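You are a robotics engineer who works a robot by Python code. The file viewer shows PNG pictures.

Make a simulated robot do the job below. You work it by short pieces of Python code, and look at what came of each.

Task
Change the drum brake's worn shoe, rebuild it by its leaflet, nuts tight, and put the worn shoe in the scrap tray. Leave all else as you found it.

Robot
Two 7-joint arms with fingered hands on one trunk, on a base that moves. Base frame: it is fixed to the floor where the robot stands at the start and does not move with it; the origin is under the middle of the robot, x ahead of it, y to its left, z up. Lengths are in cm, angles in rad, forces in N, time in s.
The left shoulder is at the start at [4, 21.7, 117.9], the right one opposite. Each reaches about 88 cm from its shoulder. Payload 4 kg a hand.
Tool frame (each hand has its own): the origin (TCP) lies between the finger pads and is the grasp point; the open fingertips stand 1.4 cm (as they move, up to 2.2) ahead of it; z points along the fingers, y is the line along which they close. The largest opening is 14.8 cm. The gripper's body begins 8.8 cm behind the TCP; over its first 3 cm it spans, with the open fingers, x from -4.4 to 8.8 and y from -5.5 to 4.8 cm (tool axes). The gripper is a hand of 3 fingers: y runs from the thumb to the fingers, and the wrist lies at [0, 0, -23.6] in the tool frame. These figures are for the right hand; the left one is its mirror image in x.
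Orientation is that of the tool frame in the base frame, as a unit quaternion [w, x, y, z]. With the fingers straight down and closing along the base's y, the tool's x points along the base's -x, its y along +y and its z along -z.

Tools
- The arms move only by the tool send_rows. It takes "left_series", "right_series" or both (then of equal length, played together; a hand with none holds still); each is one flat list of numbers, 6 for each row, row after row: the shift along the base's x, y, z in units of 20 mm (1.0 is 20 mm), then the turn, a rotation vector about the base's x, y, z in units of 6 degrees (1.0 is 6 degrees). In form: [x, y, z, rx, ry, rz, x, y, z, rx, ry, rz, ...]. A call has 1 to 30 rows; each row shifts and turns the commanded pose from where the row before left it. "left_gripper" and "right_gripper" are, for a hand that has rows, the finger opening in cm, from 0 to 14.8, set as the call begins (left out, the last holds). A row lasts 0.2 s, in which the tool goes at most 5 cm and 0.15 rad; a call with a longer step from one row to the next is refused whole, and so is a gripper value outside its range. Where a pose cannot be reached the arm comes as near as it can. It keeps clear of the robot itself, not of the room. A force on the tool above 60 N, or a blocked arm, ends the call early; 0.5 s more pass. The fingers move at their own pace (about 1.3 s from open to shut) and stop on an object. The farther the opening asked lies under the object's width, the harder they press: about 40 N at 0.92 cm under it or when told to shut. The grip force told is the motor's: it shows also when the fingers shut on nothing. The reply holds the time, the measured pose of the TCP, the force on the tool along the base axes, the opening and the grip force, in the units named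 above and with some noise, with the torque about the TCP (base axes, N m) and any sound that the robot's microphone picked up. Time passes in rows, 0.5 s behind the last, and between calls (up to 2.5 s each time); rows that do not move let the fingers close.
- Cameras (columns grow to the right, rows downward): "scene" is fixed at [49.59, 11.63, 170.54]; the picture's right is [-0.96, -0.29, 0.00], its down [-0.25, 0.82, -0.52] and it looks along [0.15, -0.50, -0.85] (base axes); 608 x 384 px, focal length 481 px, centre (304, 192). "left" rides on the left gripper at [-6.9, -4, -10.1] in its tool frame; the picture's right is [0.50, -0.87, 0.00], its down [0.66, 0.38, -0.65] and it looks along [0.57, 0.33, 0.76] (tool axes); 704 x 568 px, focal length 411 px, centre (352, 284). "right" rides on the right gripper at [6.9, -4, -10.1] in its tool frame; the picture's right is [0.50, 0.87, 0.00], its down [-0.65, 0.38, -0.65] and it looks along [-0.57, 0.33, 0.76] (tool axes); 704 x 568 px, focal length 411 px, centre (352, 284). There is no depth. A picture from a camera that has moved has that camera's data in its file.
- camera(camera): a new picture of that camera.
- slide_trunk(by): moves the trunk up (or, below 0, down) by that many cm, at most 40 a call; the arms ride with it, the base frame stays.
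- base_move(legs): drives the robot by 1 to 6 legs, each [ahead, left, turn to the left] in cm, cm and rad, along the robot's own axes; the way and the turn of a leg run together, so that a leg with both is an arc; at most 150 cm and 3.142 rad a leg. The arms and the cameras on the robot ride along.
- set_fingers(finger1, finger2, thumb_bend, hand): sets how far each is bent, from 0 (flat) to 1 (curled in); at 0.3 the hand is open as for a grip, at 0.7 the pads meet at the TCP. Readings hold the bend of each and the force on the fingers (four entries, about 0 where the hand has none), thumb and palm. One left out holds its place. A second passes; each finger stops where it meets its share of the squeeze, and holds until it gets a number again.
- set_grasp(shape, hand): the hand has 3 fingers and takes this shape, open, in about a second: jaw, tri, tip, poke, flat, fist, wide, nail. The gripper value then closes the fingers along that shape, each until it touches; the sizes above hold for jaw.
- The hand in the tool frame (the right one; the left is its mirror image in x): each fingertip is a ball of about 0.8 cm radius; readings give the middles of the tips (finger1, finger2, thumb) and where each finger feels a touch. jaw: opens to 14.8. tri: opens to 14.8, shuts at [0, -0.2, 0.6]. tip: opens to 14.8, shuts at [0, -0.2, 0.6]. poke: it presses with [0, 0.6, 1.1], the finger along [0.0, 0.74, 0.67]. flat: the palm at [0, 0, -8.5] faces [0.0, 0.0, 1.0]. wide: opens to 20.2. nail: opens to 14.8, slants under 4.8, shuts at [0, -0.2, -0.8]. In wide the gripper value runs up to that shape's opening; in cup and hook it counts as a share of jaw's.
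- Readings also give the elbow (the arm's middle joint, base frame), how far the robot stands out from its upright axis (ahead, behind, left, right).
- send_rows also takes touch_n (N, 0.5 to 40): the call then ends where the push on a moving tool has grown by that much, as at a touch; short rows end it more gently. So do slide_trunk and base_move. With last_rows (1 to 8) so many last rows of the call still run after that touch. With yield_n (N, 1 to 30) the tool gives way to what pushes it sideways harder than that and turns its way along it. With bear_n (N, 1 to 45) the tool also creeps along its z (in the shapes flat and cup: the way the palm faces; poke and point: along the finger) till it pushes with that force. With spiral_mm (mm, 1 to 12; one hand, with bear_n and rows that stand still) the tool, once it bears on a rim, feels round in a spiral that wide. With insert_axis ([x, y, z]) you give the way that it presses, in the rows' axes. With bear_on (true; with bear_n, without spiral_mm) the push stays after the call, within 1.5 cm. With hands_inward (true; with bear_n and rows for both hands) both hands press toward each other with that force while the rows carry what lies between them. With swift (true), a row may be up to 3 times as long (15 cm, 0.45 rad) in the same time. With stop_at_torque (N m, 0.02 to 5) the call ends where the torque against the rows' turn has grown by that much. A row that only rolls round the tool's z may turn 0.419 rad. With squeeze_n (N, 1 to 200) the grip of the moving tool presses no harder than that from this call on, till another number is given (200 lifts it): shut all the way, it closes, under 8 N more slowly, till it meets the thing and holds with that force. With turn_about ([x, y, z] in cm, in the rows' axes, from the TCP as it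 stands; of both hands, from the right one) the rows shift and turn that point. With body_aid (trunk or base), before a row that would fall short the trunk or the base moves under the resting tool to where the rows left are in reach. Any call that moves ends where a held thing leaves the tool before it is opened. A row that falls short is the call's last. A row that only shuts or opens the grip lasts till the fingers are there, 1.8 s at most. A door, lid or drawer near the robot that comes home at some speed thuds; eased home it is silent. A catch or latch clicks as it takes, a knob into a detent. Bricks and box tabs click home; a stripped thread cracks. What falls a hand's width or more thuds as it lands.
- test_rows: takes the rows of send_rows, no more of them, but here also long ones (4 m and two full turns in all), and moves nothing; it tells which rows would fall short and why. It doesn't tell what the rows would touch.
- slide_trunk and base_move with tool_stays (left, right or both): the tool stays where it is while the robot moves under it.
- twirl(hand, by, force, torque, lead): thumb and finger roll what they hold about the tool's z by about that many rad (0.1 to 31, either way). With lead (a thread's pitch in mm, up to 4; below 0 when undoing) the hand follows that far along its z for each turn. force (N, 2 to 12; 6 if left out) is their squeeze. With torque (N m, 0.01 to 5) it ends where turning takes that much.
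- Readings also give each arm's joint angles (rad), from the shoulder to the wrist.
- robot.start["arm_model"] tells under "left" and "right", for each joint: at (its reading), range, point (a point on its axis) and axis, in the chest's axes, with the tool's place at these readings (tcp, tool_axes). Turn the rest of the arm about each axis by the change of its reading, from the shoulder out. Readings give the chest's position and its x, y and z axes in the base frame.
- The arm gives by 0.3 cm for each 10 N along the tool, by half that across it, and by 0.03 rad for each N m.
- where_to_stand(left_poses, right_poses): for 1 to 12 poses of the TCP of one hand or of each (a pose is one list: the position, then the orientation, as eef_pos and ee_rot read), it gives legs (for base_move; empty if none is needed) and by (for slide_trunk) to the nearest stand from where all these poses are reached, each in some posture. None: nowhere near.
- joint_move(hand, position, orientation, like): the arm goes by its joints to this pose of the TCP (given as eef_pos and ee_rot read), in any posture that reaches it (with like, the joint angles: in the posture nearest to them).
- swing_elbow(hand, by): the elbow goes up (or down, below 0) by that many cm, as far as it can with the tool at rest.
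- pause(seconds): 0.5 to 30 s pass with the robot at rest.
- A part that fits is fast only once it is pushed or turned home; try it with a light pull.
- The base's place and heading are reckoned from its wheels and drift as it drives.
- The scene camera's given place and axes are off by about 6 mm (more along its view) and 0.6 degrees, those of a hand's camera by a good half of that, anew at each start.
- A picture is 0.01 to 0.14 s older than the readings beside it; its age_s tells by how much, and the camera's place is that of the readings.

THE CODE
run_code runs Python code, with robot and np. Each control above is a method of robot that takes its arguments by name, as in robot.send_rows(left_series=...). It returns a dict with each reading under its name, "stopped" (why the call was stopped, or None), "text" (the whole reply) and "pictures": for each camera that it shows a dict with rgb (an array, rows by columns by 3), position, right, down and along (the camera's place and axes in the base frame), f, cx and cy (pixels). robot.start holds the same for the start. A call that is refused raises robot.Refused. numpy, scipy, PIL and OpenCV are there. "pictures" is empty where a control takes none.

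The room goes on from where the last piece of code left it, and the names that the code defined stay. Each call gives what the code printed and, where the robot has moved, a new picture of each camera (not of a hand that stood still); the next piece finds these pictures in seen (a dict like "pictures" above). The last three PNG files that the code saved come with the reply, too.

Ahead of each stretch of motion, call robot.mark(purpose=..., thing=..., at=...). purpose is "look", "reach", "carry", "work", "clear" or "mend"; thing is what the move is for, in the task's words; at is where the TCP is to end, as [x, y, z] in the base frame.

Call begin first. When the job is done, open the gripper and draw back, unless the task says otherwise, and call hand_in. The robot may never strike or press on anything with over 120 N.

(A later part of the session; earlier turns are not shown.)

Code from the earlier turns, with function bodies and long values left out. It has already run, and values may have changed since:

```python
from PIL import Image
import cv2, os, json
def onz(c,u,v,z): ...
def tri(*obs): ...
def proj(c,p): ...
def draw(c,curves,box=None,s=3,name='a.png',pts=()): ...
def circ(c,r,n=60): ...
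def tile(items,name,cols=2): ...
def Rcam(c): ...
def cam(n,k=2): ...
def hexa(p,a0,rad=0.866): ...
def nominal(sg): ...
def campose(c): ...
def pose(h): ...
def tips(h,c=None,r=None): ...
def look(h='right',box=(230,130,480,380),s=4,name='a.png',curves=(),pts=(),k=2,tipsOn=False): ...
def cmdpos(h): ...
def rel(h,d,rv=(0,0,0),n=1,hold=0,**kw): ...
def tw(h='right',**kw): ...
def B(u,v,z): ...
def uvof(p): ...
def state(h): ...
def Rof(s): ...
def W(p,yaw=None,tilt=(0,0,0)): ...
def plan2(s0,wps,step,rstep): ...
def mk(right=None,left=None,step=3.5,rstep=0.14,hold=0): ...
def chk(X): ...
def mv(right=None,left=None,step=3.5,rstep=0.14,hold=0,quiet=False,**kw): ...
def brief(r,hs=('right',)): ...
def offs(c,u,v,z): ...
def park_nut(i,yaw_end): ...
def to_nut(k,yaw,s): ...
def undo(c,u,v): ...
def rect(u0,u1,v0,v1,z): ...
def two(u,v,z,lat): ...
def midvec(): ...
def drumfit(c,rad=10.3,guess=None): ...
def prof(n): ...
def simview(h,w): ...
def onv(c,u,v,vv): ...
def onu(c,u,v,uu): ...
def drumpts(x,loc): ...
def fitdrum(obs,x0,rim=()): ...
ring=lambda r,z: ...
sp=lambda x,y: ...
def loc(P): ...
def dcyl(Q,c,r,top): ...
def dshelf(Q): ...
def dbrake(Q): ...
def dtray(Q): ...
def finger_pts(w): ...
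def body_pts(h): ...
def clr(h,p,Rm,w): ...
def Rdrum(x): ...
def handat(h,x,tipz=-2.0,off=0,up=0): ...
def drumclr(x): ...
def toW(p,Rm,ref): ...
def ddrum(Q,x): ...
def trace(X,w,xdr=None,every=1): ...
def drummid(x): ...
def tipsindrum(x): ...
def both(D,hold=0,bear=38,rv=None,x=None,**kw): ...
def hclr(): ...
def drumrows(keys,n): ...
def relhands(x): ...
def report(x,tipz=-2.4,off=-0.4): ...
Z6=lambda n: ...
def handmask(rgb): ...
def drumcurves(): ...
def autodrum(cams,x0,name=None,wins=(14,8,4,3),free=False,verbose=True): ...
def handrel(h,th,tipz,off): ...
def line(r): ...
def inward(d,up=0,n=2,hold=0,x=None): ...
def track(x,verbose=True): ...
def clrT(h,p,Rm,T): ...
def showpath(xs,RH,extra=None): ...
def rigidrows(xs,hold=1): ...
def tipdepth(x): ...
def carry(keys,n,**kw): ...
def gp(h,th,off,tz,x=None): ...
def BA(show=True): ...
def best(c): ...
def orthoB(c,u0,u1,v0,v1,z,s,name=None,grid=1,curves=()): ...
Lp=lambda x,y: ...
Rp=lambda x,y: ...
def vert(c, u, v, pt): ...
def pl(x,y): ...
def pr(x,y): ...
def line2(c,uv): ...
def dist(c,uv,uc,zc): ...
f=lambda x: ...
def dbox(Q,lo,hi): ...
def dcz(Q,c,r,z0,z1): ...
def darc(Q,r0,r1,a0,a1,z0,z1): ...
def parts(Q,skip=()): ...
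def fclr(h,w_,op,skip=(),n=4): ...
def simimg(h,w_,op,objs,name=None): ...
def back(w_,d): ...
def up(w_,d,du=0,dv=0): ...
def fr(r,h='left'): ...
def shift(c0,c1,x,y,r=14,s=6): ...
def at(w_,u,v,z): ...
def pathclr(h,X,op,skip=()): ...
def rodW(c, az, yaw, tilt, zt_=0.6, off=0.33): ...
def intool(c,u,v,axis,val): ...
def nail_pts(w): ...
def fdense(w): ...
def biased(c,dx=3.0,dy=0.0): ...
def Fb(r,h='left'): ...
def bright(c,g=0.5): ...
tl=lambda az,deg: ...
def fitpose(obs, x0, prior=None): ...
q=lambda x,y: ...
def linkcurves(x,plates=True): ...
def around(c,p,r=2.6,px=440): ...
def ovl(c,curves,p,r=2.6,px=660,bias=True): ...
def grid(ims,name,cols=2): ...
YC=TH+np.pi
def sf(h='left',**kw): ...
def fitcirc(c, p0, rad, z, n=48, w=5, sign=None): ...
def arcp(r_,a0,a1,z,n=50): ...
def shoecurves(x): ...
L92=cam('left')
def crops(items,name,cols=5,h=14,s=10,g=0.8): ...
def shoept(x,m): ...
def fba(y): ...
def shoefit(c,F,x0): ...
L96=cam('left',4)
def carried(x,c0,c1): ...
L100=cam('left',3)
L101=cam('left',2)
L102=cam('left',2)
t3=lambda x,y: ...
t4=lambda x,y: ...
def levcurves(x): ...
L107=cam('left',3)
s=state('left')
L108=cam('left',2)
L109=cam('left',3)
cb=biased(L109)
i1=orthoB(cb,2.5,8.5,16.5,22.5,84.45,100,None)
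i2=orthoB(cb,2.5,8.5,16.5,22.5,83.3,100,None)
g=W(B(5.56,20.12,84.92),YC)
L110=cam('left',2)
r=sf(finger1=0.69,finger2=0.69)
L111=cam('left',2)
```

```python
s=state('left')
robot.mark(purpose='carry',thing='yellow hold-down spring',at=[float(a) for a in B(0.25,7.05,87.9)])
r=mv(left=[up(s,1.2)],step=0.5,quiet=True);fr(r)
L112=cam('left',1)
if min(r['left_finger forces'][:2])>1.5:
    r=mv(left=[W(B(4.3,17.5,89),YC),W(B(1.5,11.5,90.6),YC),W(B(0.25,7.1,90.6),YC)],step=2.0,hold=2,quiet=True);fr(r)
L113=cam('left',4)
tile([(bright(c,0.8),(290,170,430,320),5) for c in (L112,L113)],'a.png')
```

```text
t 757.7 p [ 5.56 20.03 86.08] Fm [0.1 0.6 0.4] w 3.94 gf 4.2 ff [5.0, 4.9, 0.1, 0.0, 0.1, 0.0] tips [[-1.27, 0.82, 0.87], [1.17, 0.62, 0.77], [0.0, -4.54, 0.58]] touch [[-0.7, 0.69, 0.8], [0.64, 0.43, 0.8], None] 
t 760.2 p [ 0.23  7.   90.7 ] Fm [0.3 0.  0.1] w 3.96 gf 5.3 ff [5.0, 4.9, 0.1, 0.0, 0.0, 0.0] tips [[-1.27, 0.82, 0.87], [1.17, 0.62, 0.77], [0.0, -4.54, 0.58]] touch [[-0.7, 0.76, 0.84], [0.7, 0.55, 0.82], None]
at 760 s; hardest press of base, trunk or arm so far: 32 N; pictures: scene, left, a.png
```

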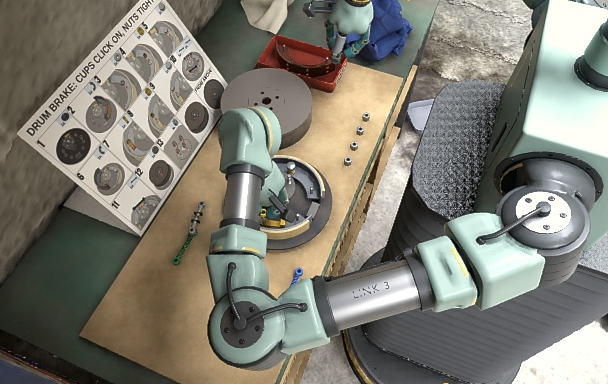

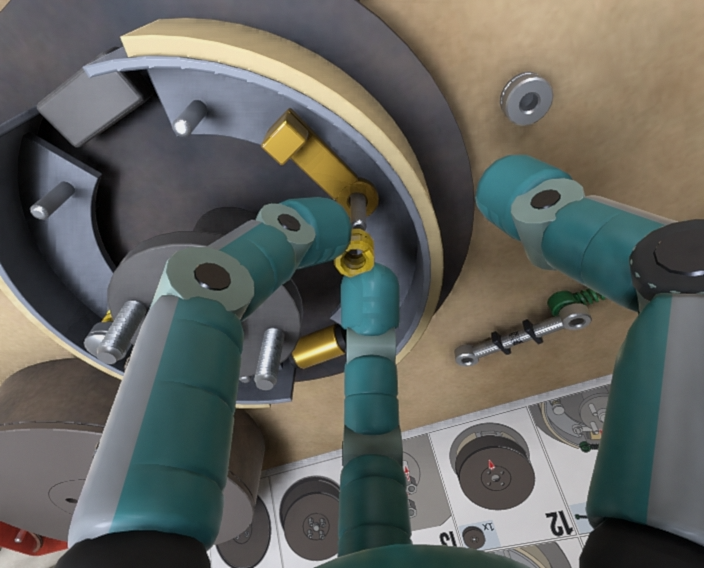

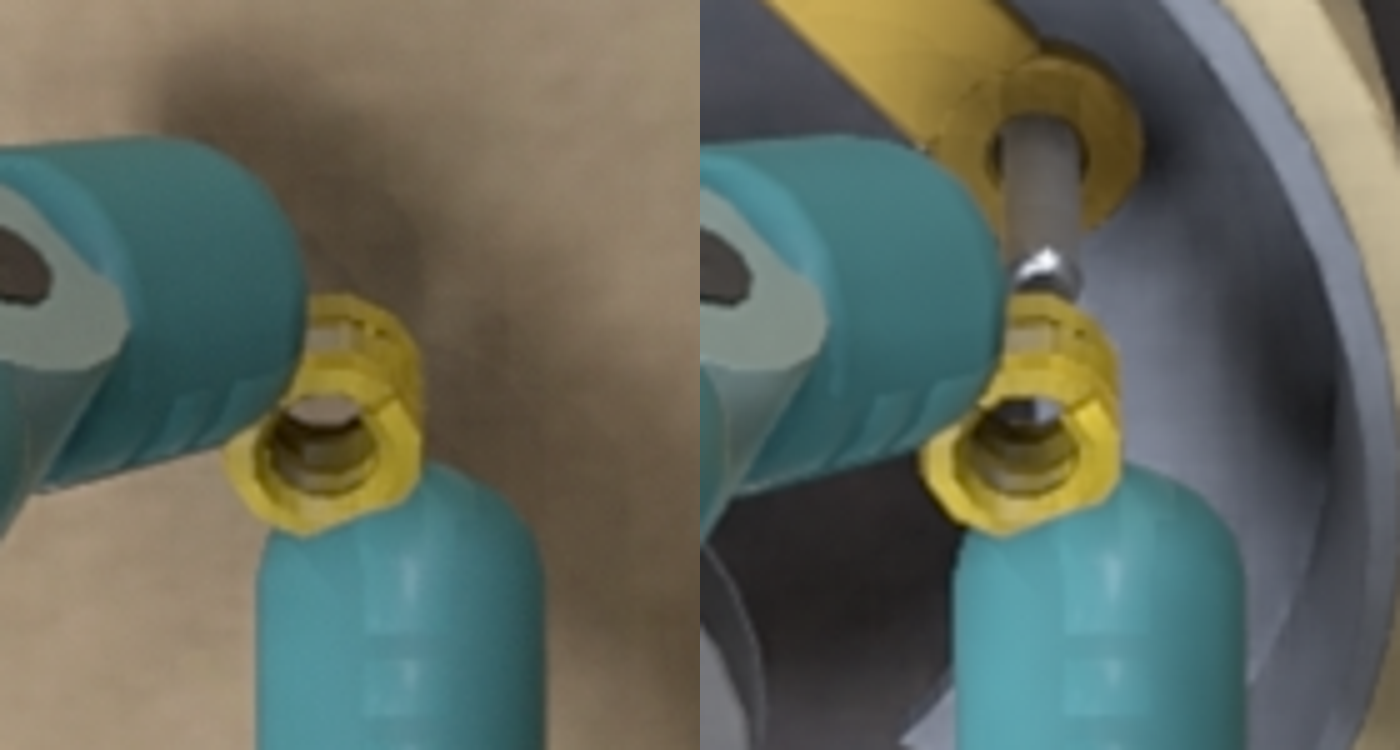

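```python
cb=biased(L113);p,Rm=campose(L113);ztop=p[2]-(campose(L111)[0][2]-84.45)+0.0
t5=lambda x,y:(290+x/5,170+y/5)
top=uvof(onz(cb,*t5(321,452),ztop));pin=uvof(onz(cb,*t5(341,290),88.25));pb=uvof(onz(cb,*t5(340,145),86.18));print('spring top',top.round(2),'pin',pin.round(2),pb.round(2),uvof(p).round(2))
def ringcv(c,h,ro,ri): return [circ(B(c[0],c[1],c[2]),ro),circ(B(c[0],c[1],c[2]),ri),circ(B(c[0],c[1],c[2]-h),ro),circ(B(c[0],c[1],c[2]-h),ri)]
i2=draw(biased(bright(L113,0.8)),ringcv(top,1.2,0.66,0.37)+[circ(B(*pin),0.25)],(320,190,400,290),8,None)
t0=uvof(onz(biased(L110),352.6,268,84.45));print(t0)
i1=draw(biased(bright(L110,0.8)),ringcv(t0,1.2,0.66,0.37),(320,200,400,300),8,None);grid([i1,i2],'a.png')
```

```text
spring top [ 0.12  6.48 90.1 ] pin [ 0.14  6.61 88.25] [ 0.12  6.6  86.18] [ 0.28  6.94 90.59]
[ 5.57 19.53 84.45]
at 760 s; hardest press of base, trunk or arm so far: 32 N; pictures: a.png
```

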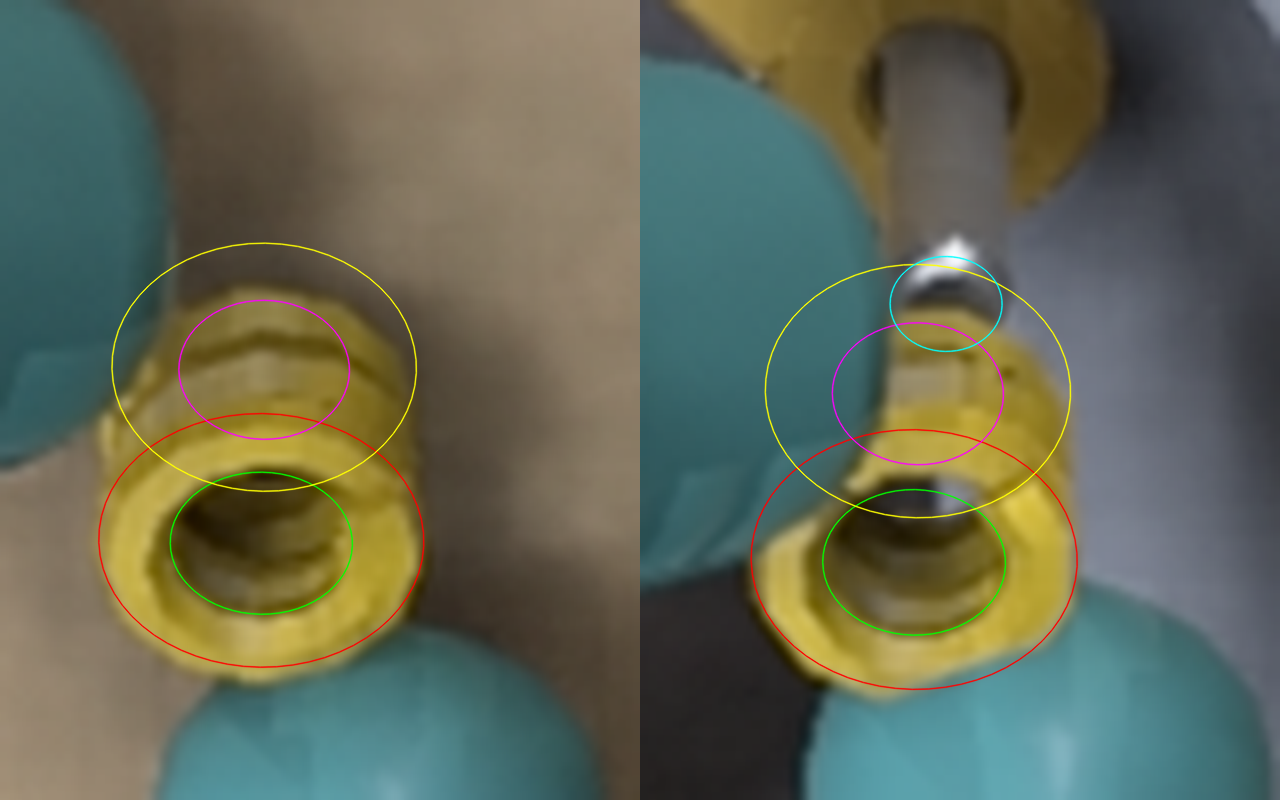

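```python
top=uvof(onz(cb,*t5(321,452),ztop-0.3));print(top.round(2),(pin-top).round(2))
d=pin-top
s=state('left');w=up(s,-0.5,d[0],d[1])
r=mv(left=[w],step=0.3,hold=1,quiet=True);fr(r)
L114=cam('left',3);cb=biased(L114);p,Rm=campose(L114)
top=uvof(onz(cb,*t5(321,452),p[2]-0.79));print(top.round(2))
i2=draw(biased(bright(L114,0.8)),ringcv(top,0.9,0.67,0.38)+[circ(B(top[0],top[1],z),0.25) for z in (86.18,88.25)],(320,190,400,290),8,None)
i1=draw(biased(bright(L114,0.8)),[],(320,190,400,290),8,None);grid([i1,i2],'a.png')
```

```text
[ 0.32  6.37 89.8 ] [-0.18  0.24 -1.55]
t 761.0 p [ 0.08  7.19 90.31] Fm [0.1 0.2 0.3] w 3.96 gf 4.7 ff [5.0, 4.9, 0.0, 0.0, 0.1, 0.0] tips [[-1.27, 0.82, 0.87], [1.17, 0.62, 0.77], [0.0, -4.54, 0.58]] touch [[-0.73, 0.66, 0.8], [0.63, 0.47, 0.78], None] 
[-0.07  6.69 89.48]
at 761 s; hardest press of base, trunk or arm so far: 32 N; pictures: scene, left, a.png
```

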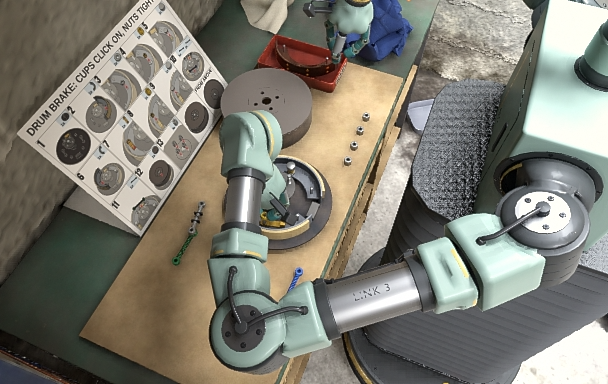

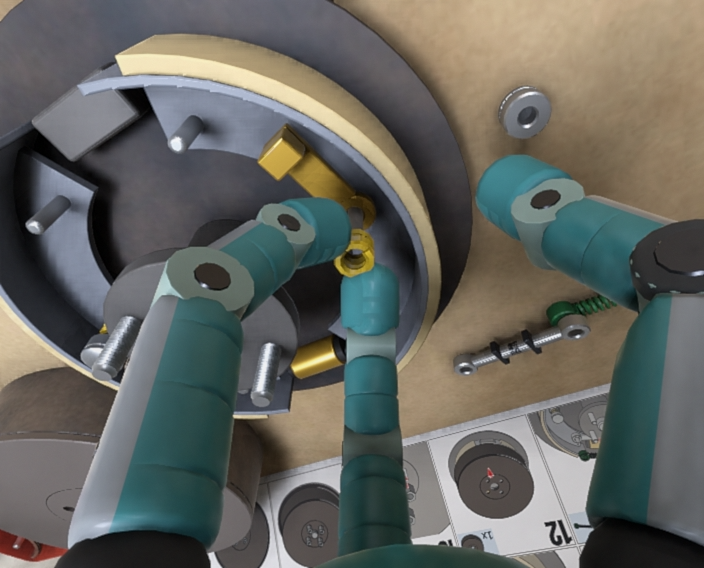

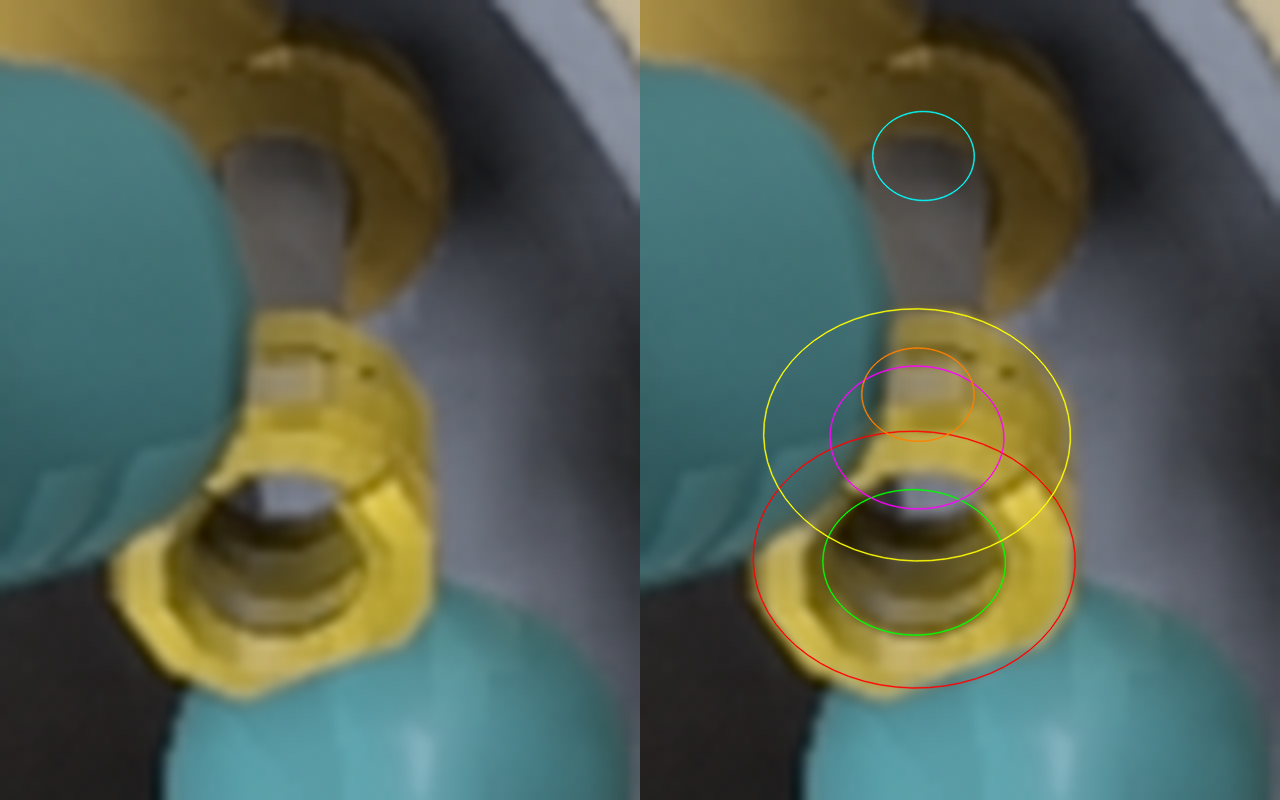

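```python
s=state('left');w=up(s,-0.15,0.15,-0.09)
r=mv(left=[w],hold=1,quiet=True);fr(r)
def ringcheck(c,uv,dz,h,ro,ri,name='a.png',box=(320,190,400,290),zb=86.18):
    cb=biased(c);p,Rm=campose(c);top=uvof(onz(cb,*uv,p[2]-dz));print('top',top.round(2))
    i2=draw(biased(bright(c,0.8)),ringcv(top,h,ro,ri)+[circ(B(top[0],top[1],z),0.25) for z in (zb,88.25)],box,640/(box[2]-box[0]),None)
    i1=draw(biased(bright(c,0.8)),[],box,640/(box[2]-box[0]),None);grid([i1,i2],name)
L115=cam('left',3);ringcheck(L115,t5(321,452),0.79,0.9,0.67,0.38)
```

```text
t 761.5 p [ 0.08  7.14 89.94] Fm [-0.9  0.   0. ] w 3.96 gf 4.8 ff [5.0, 4.9, 0.0, 0.1, 0.0, 0.1] tips [[-1.27, 0.82, 0.87], [1.17, 0.62, 0.77], [0.0, -4.54, 0.58]] touch [[-0.7, 0.72, 0.79], [0.61, 0.56, 0.79], None] 
top [ 0.08  6.57 89.32]
at 761 s; hardest press of base, trunk or arm so far: 32 N; pictures: scene, a.png
```

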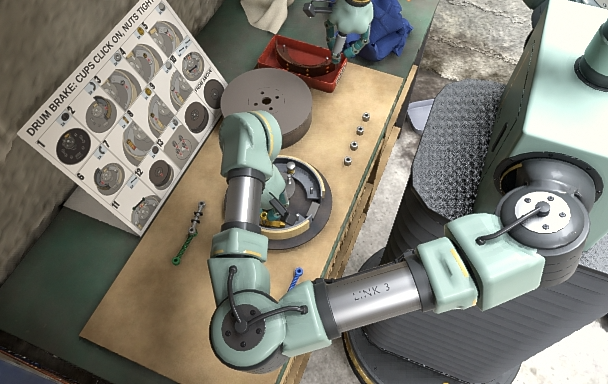

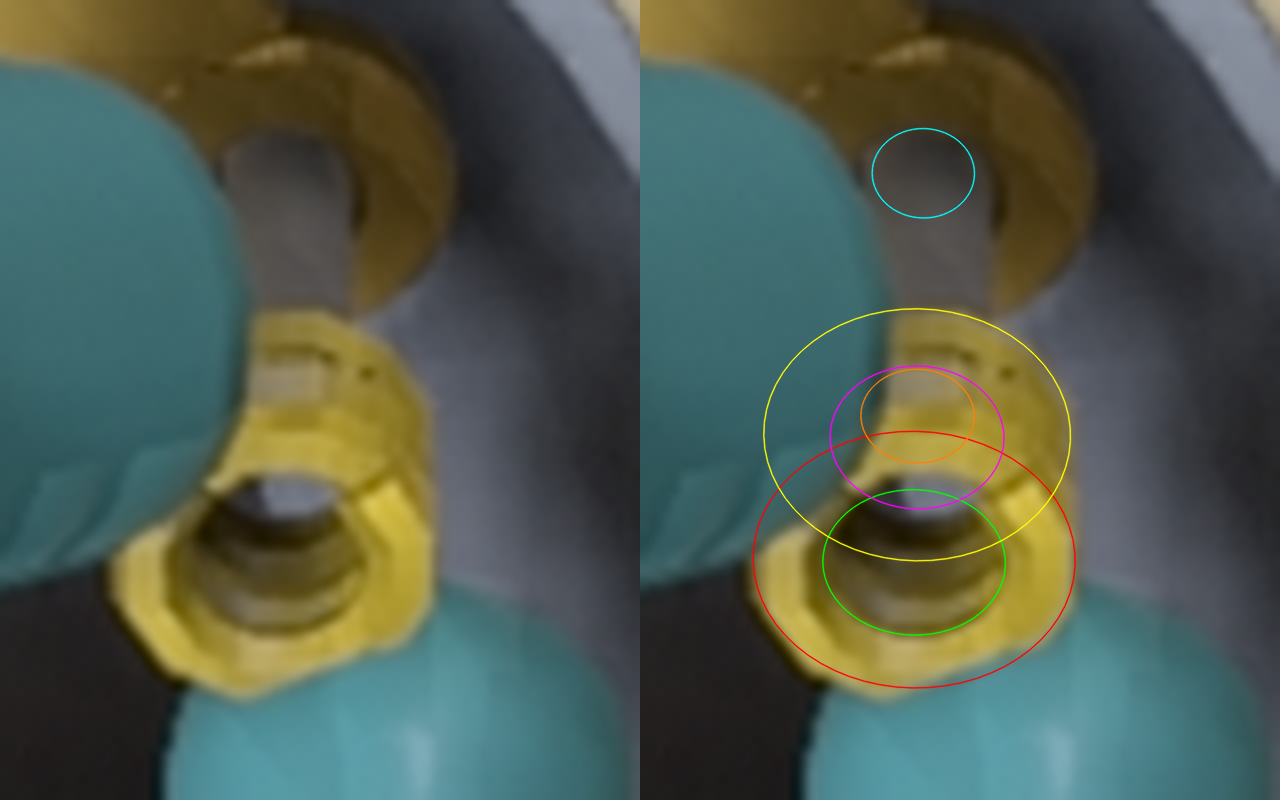

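```python
s=state('left');w=up(s,-0.8,0.03,0.02)
r=mv(left=[w],step=0.2,quiet=True,touch_n=2.2);fr(r)
L116=cam('left',2)
if not r['stopped']:
    s=state('left');r=mv(left=[at(s,*uvof(s[:3])[:2],87.8)],step=0.25,hold=1,quiet=True,touch_n=2.2);fr(r)
L117=cam('left',3)
tile([(bright(c,0.8),(290,170,430,320),5) for c in (L116,L117)],'a.png')
```

```text
t 763.1 p [ 0.08  7.36 89.22] Fm [-0.3 -0.8 -0.6] w 3.98 gf 5.5 ff [5.1, 5.1, 0.0, 0.1, 0.0, 0.1] tips [[-1.31, 0.79, 0.94], [1.17, 0.62, 0.77], [0.0, -4.54, 0.58]] touch [[-0.62, 0.85, 0.86], [0.59, 0.71, 0.77], None] 
t 765.2 p [ 0.15  7.14 88.09] Fm [ 0.2 -0.3  1. ] w 3.98 gf 5.0 ff [5.2, 5.1, 0.1, 0.0, 0.0, 0.0] tips [[-1.17, 0.92, 0.76], [1.18, 0.53, 0.77], [0.0, -4.54, 0.58]] touch [[-0.75, 0.86, 0.77], [0.66, 0.66, 0.78], None] stopped in row 8 (left hand): the force on the tool changed by as much as was asked; the commanded pose now lies on the row's line, as far along as the tool got
at 765 s; hardest press of base, trunk or arm so far: 32 N; pictures: scene, left, a.png
```

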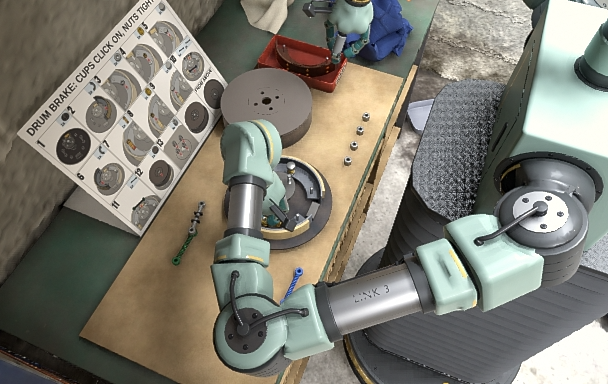

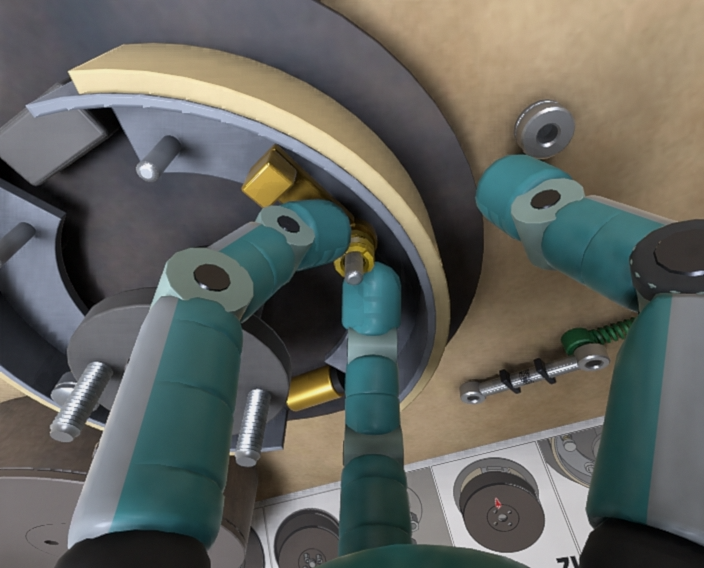

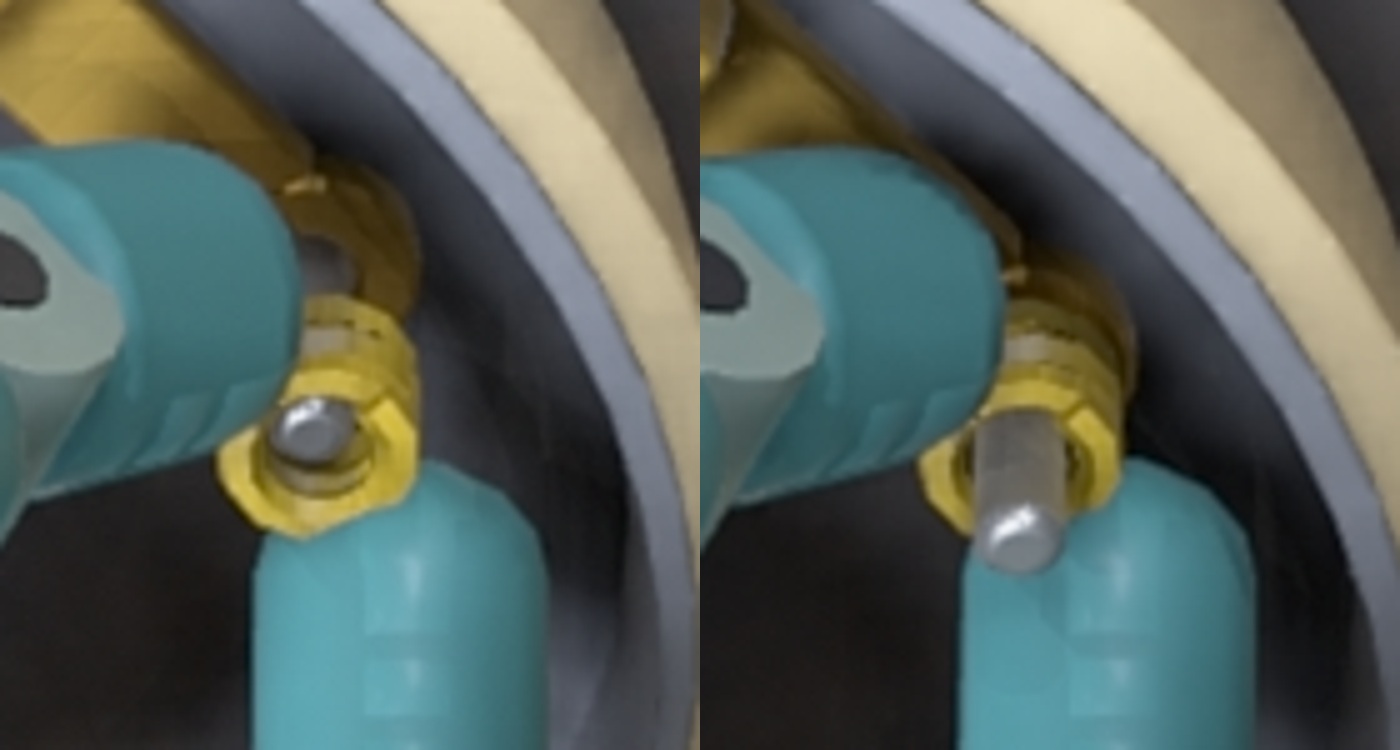

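```python
robot.mark(purpose='clear',thing='yellow hold-down spring',at=[float(a) for a in B(0.15,7.1,90.4)])
r=sf(finger1=0.625,finger2=0.625)
s=state('left')
r=mv(left=[up(s,2.4)],step=1.0,quiet=True);fr(r)
L118=cam('left',2)
cs_=[(biased(L100),285,301.5),(biased(L109),152,195.5),(biased(L110),None,None),(biased(L113),526,100.5),(biased(L117),547,134.5)]
p,e=tri(*[c for c in cs_ if c[1]]);print('cup hole',uvof(p).round(2),e.round(2))
g=W(B(uvof(p)[0],uvof(p)[1]+0.85,84.87),YC)
robot.mark(purpose='reach',thing='hold-down cup',at=[float(a) for a in g[:3]])
r=mv(left=[W(B(0.4,11.5,90.3),YC),up(g,3.5,0,-0.4),up(g,1.9)],step=1.6,hold=1,quiet=True);fr(r)
L119=cam('left',3);cb=biased(L119)
i1=orthoB(cb,-2,4,11,17,84.2,100,None);i2=orthoB(cb,-2,4,11,17,83.25,100,None);grid([i1,i2],'a.png')
draw(biased(bright(L118,0.7)),[],(200,100,520,400),3.2,'b.png');
```

```text
t 766.6 p [ 0.11  7.15 88.1 ] Fm [-0.1 -0.2  1. ] w 4.37 gf 0.9 ff [1.8, 0.0, 0.0, 0.1, 0.0, 0.1] tips [[-1.7, 1.1, 0.95], [1.89, 0.93, 0.81], [0.0, -4.54, 0.58]] touch [[-1.81, 0.78, 1.9], None, None] 
  bend [0.62, 0.63, 0.5] fingers
t 767.9 p [ 0.21  7.19 90.34] Fm [0.5 0.1 0.6] w 4.47 gf 0.1 ff [0.0, 0.0, 0.0, 0.0, 0.0, 0.0] tips [[-2.01, 1.04, 0.61], [2.01, 1.11, 0.61], [0.0, -4.54, 0.58]] touch None 
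cup hole [ 0.74 13.84 84.1 ] [0.14 0.07 0.18 0.12]
t 770.1 p [ 0.79 14.76 86.76] Fm [-0.1 -0.1 -0.8] w 4.44 gf 0.0 ff [0.1, 0.0, 0.1, 0.0, 0.1, 0.1] tips [[-2.01, 1.04, 0.61], [2.05, 1.21, 0.59], [0.0, -4.54, 0.58]] touch None
at 770 s; hardest press of base, trunk or arm so far: 32 N; pictures: scene, left, a.png, b.png
```

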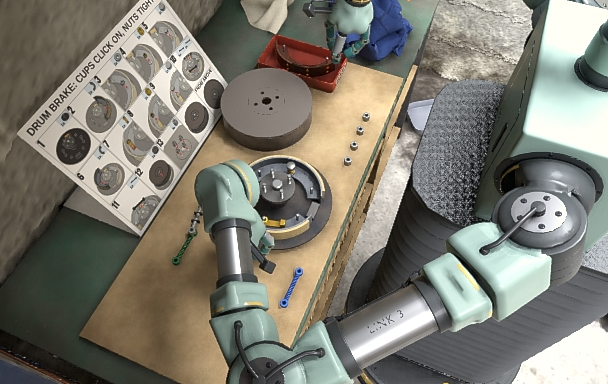

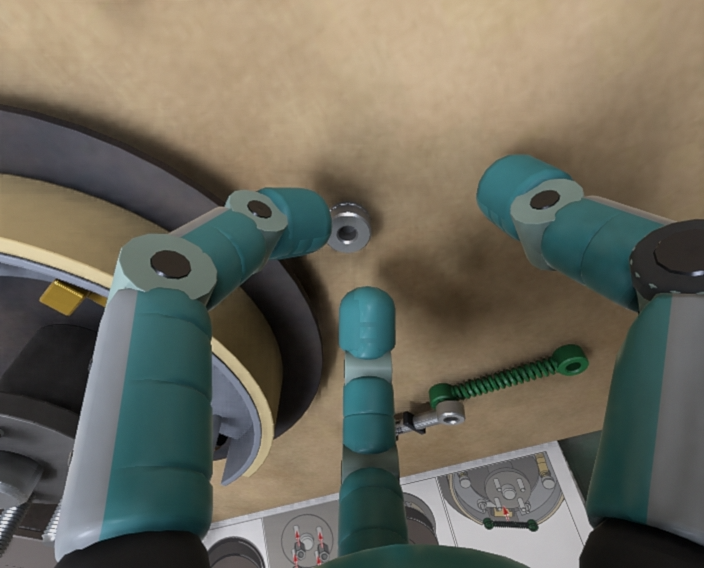

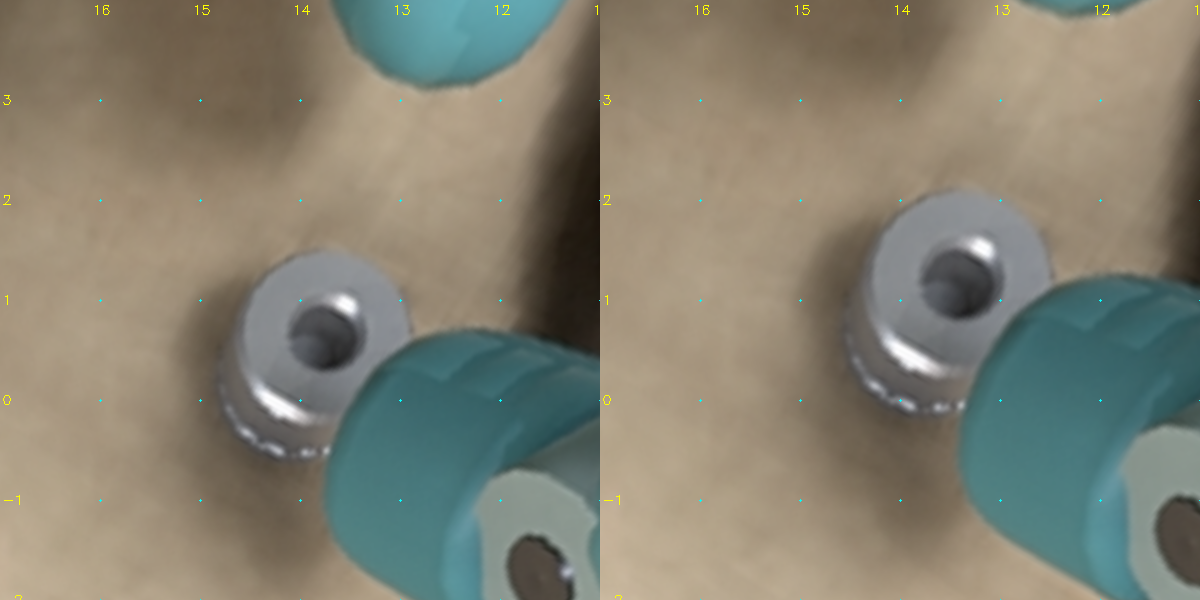

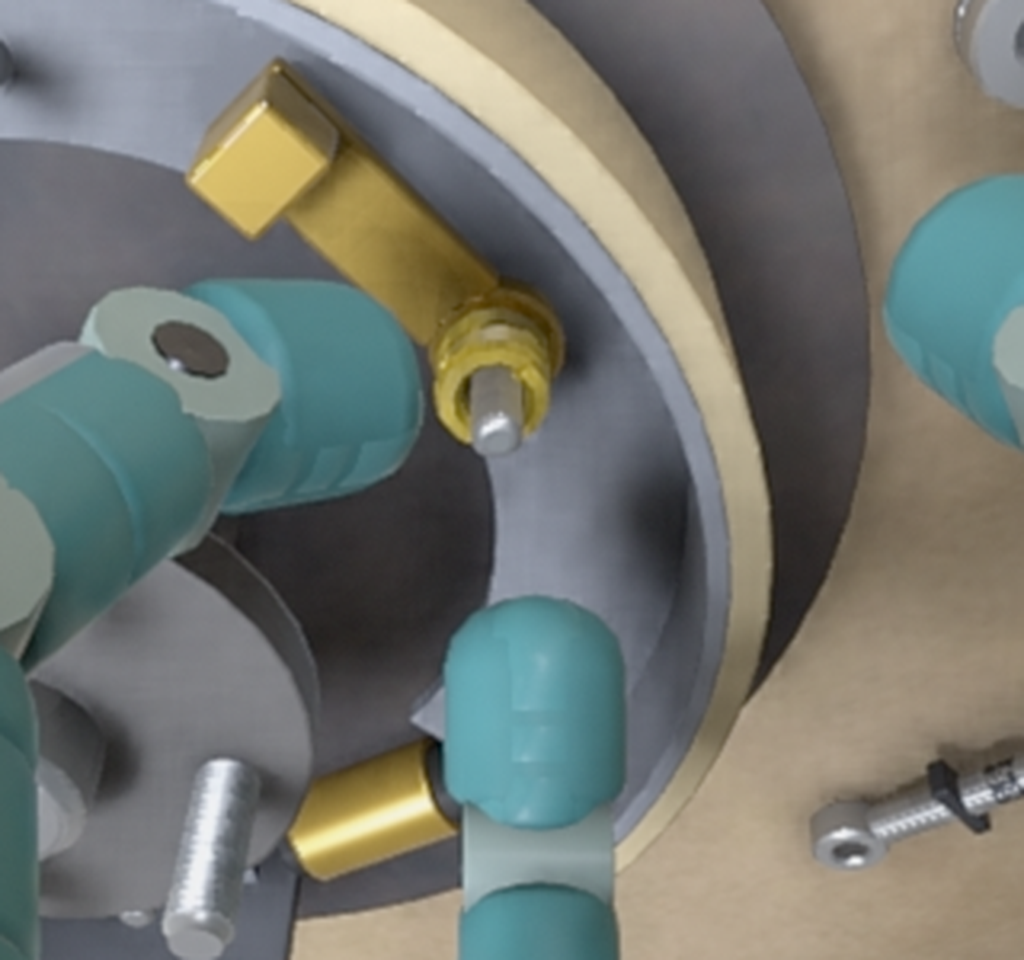

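```python
r=sf(thumb_bend=0.92)
L120=cam('left',3);S120=cam('scene',3)
Image.fromarray(np.asarray(bright(L120,0.75)['rgb']).astype(np.uint8)).resize((1408,1136),Image.LANCZOS).save('a.png')
```

```text
t 771.5 p [ 0.79 14.73 86.75] Fm [ 0.   0.  -0.1] w 1.57 gf 0.1 ff [0.0, 0.1, 0.0, 0.0, 0.0, 0.0] tips [[-2.01, 1.04, 0.61], [2.05, 1.21, 0.59], [-0.04, -1.19, -0.06]] touch None 
  bend [0.62, 0.62, 0.64] fingers
at 772 s; hardest press of base, trunk or arm so far: 32 N; pictures: scene, left, a.png
```

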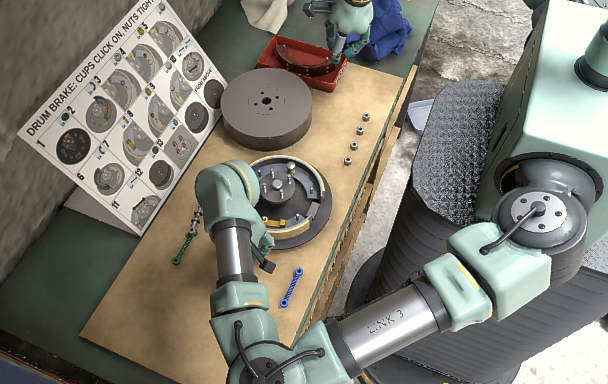

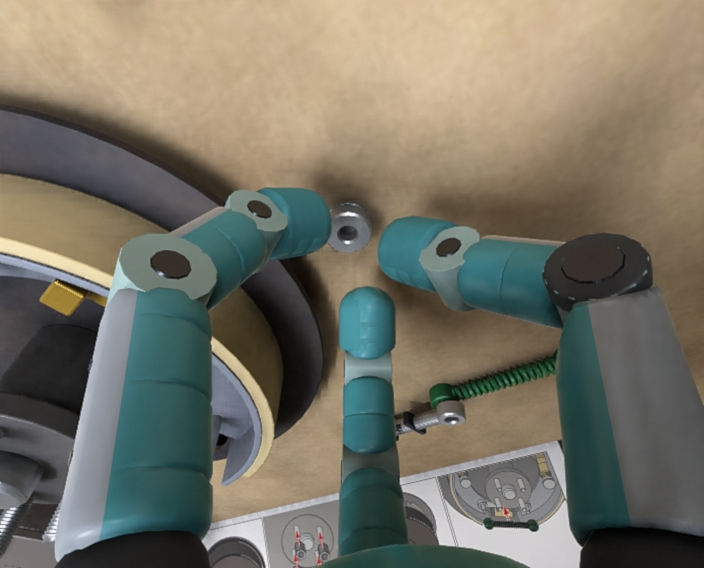

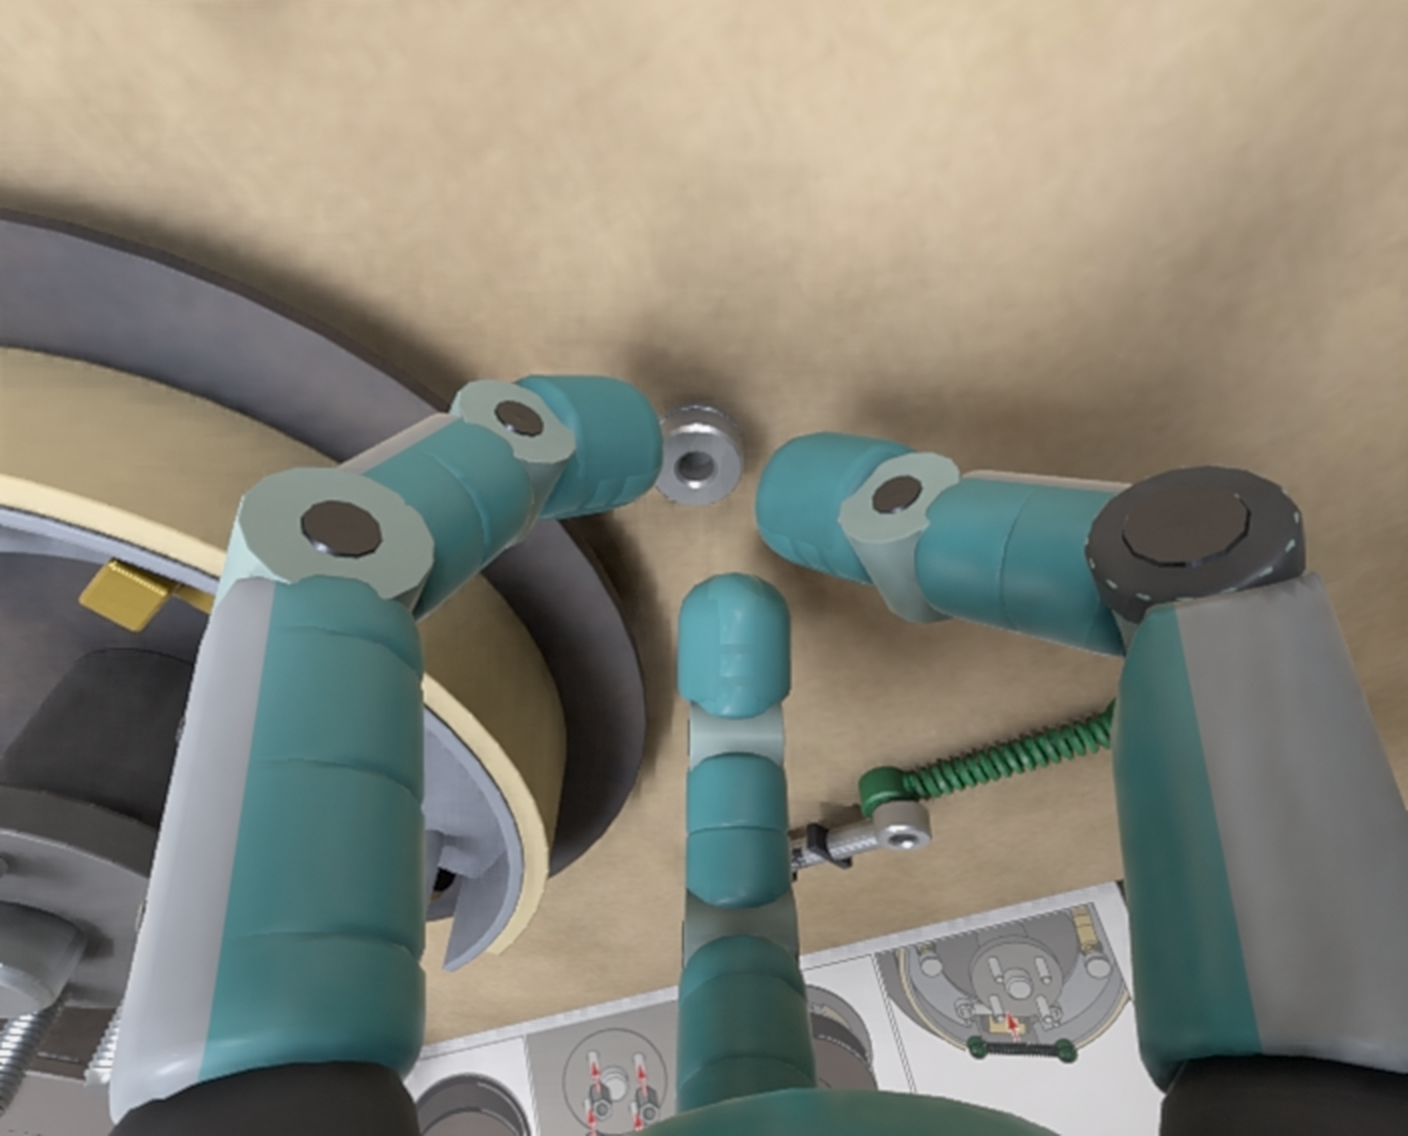

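```python
r=robot.camera(camera='left');print(r['text'][:900])
L121=cam('left',3)
Image.fromarray(np.asarray(bright(L121,0.75)['rgb']).astype(np.uint8)).resize((1056,852),Image.LANCZOS).save('a.png')
```

```text
taken
at 772 s; hardest press of base, trunk or arm so far: 32 N; pictures: a.png
```

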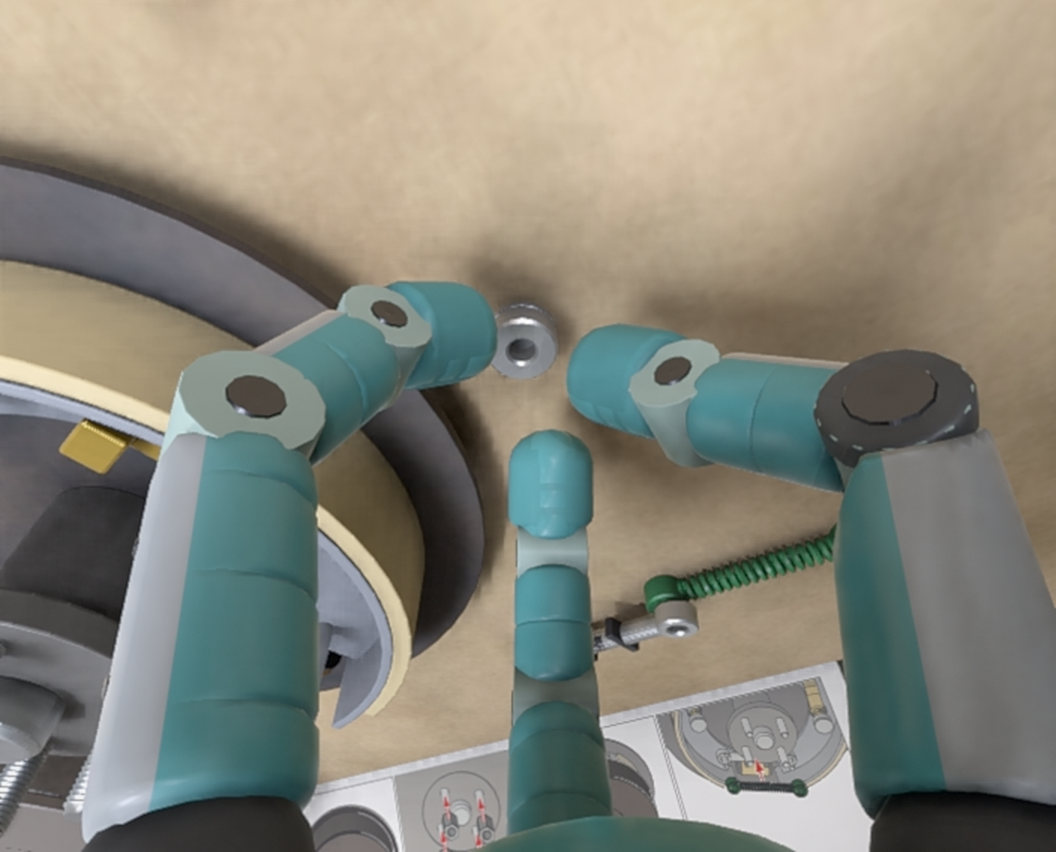

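```python
ims=[]
for c in (L92,L101,L110,L119,L117,L96):
    cb=biased(c);cc=B(0.77,13.72,84.1);x=fitcirc(cb,cc,0.36,84.1,w=4);uv=proj(cb,B(x[0],x[1],84.1));print(x.round(2))
    k=int(411*1.5/((cc-cb['position'])@cb['along']))
    ims.append(cv2.resize(draw(biased(bright(c,0.8)),[circ(B(x[0],x[1],84.1),0.9),circ(B(x[0],x[1],83.25),0.9)],(uv[0]-k,uv[1]-k,uv[0]+k,uv[1]+k),460/(2*k),None),(460,460)))
grid(ims,'a.png',3)
PA=np.array([0,0.87,0.8])
def leanW(c,yaw,al,pa=PA):
    w_=W(c,yaw,tl(yaw+np.pi/2,al));w_[:3]=c-Rof(w_)@pa;return w_
for yaw in (1.477,1.2,0.9,0.6):
    for cu,cv_ in ((5,27),(3,24)):
        ks=[leanW(B(0.77,13.72,86),YC,-18),leanW(B(cu,cv_,86),yaw+0.3,20),leanW(B(cu,cv_,85),yaw,50),leanW(B(cu,cv_,84.4),yaw,68)]
        X=mk(left=ks,step=3,rstep=0.14);print(yaw,cu,cv_,len(X['left']),chk(X)[:160].replace('\n',' | '),uvof(ks[-1][:3]-23.6*Rof(ks[-1])[:,2]).round(1))
```

```text
[ 0.88 13.64  0.29]
[ 0.71 13.83  0.32]
[ 0.87 13.9   0.37]
[ 0.67 13.72  0.34]
[ 0.78 13.76  0.34]
[ 0.69 13.78  0.34]
1.477 5 27 27 left hand would fall short: row 22, 23, 24, 25, 26 (row 22: joint 5 at its end (1 is at the shoulder); short by 0.2 cm and 0.052 rad; another posture of the arm [-17.3  27.   94.3]
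1.477 3 24 27 left hand would fall short: row 21, 22, 23, 24, 25, 26 (row 21: joint 5 at its end (1 is at the shoulder); short by 0.1 cm and 0.052 rad; another posture of the [-19.3  24.   94.3]
1.2 5 27 29 every row is in reach | left fingertips at the last pose, as now bent (base frame): [[76.7, -8.0, 84.2], [75.2, -11.7, 84.1], [76.1, -10.0, 86.5]] [-16.4  33.1  94.3]
1.2 3 24 29 every row is in reach | left fingertips at the last pose, as now bent (base frame): [[74.4, -10.8, 84.2], [72.9, -14.5, 84.1], [73.8, -12.8, 86.5]] [-18.4  30.1  94.3]
0.9 5 27 32 every row is in reach | left fingertips at the last pose, as now bent (base frame): [[77.2, -8.3, 84.2], [74.7, -11.4, 84.1], [76.1, -9.9, 86.5]] [-13.7  39.2  94.3]
0.9 3 24 32 every row is in reach | left fingertips at the last pose, as now bent (base frame): [[74.9, -11.1, 84.2], [72.4, -14.2, 84.1], [73.8, -12.7, 86.5]] [-15.7  36.2  94.3]
0.6 5 27 34 every row is in reach | left fingertips at the last pose, as now bent (base frame): [[77.7, -8.7, 84.2], [74.4, -10.9, 84.1], [76.1, -10.0, 86.5]] [-9.3 44.1 94.3]
0.6 3 24 34 every row is in reach | left fingertips at the last pose, as now bent (base frame): [[75.4, -11.4, 84.2], [72.1, -13.7, 84.1], [73.8, -12.7, 86.5]] [-11.3  41.1  94.3]
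at 772 s; hardest press of base, trunk or arm so far: 32 N; pictures: scene, a.png
```

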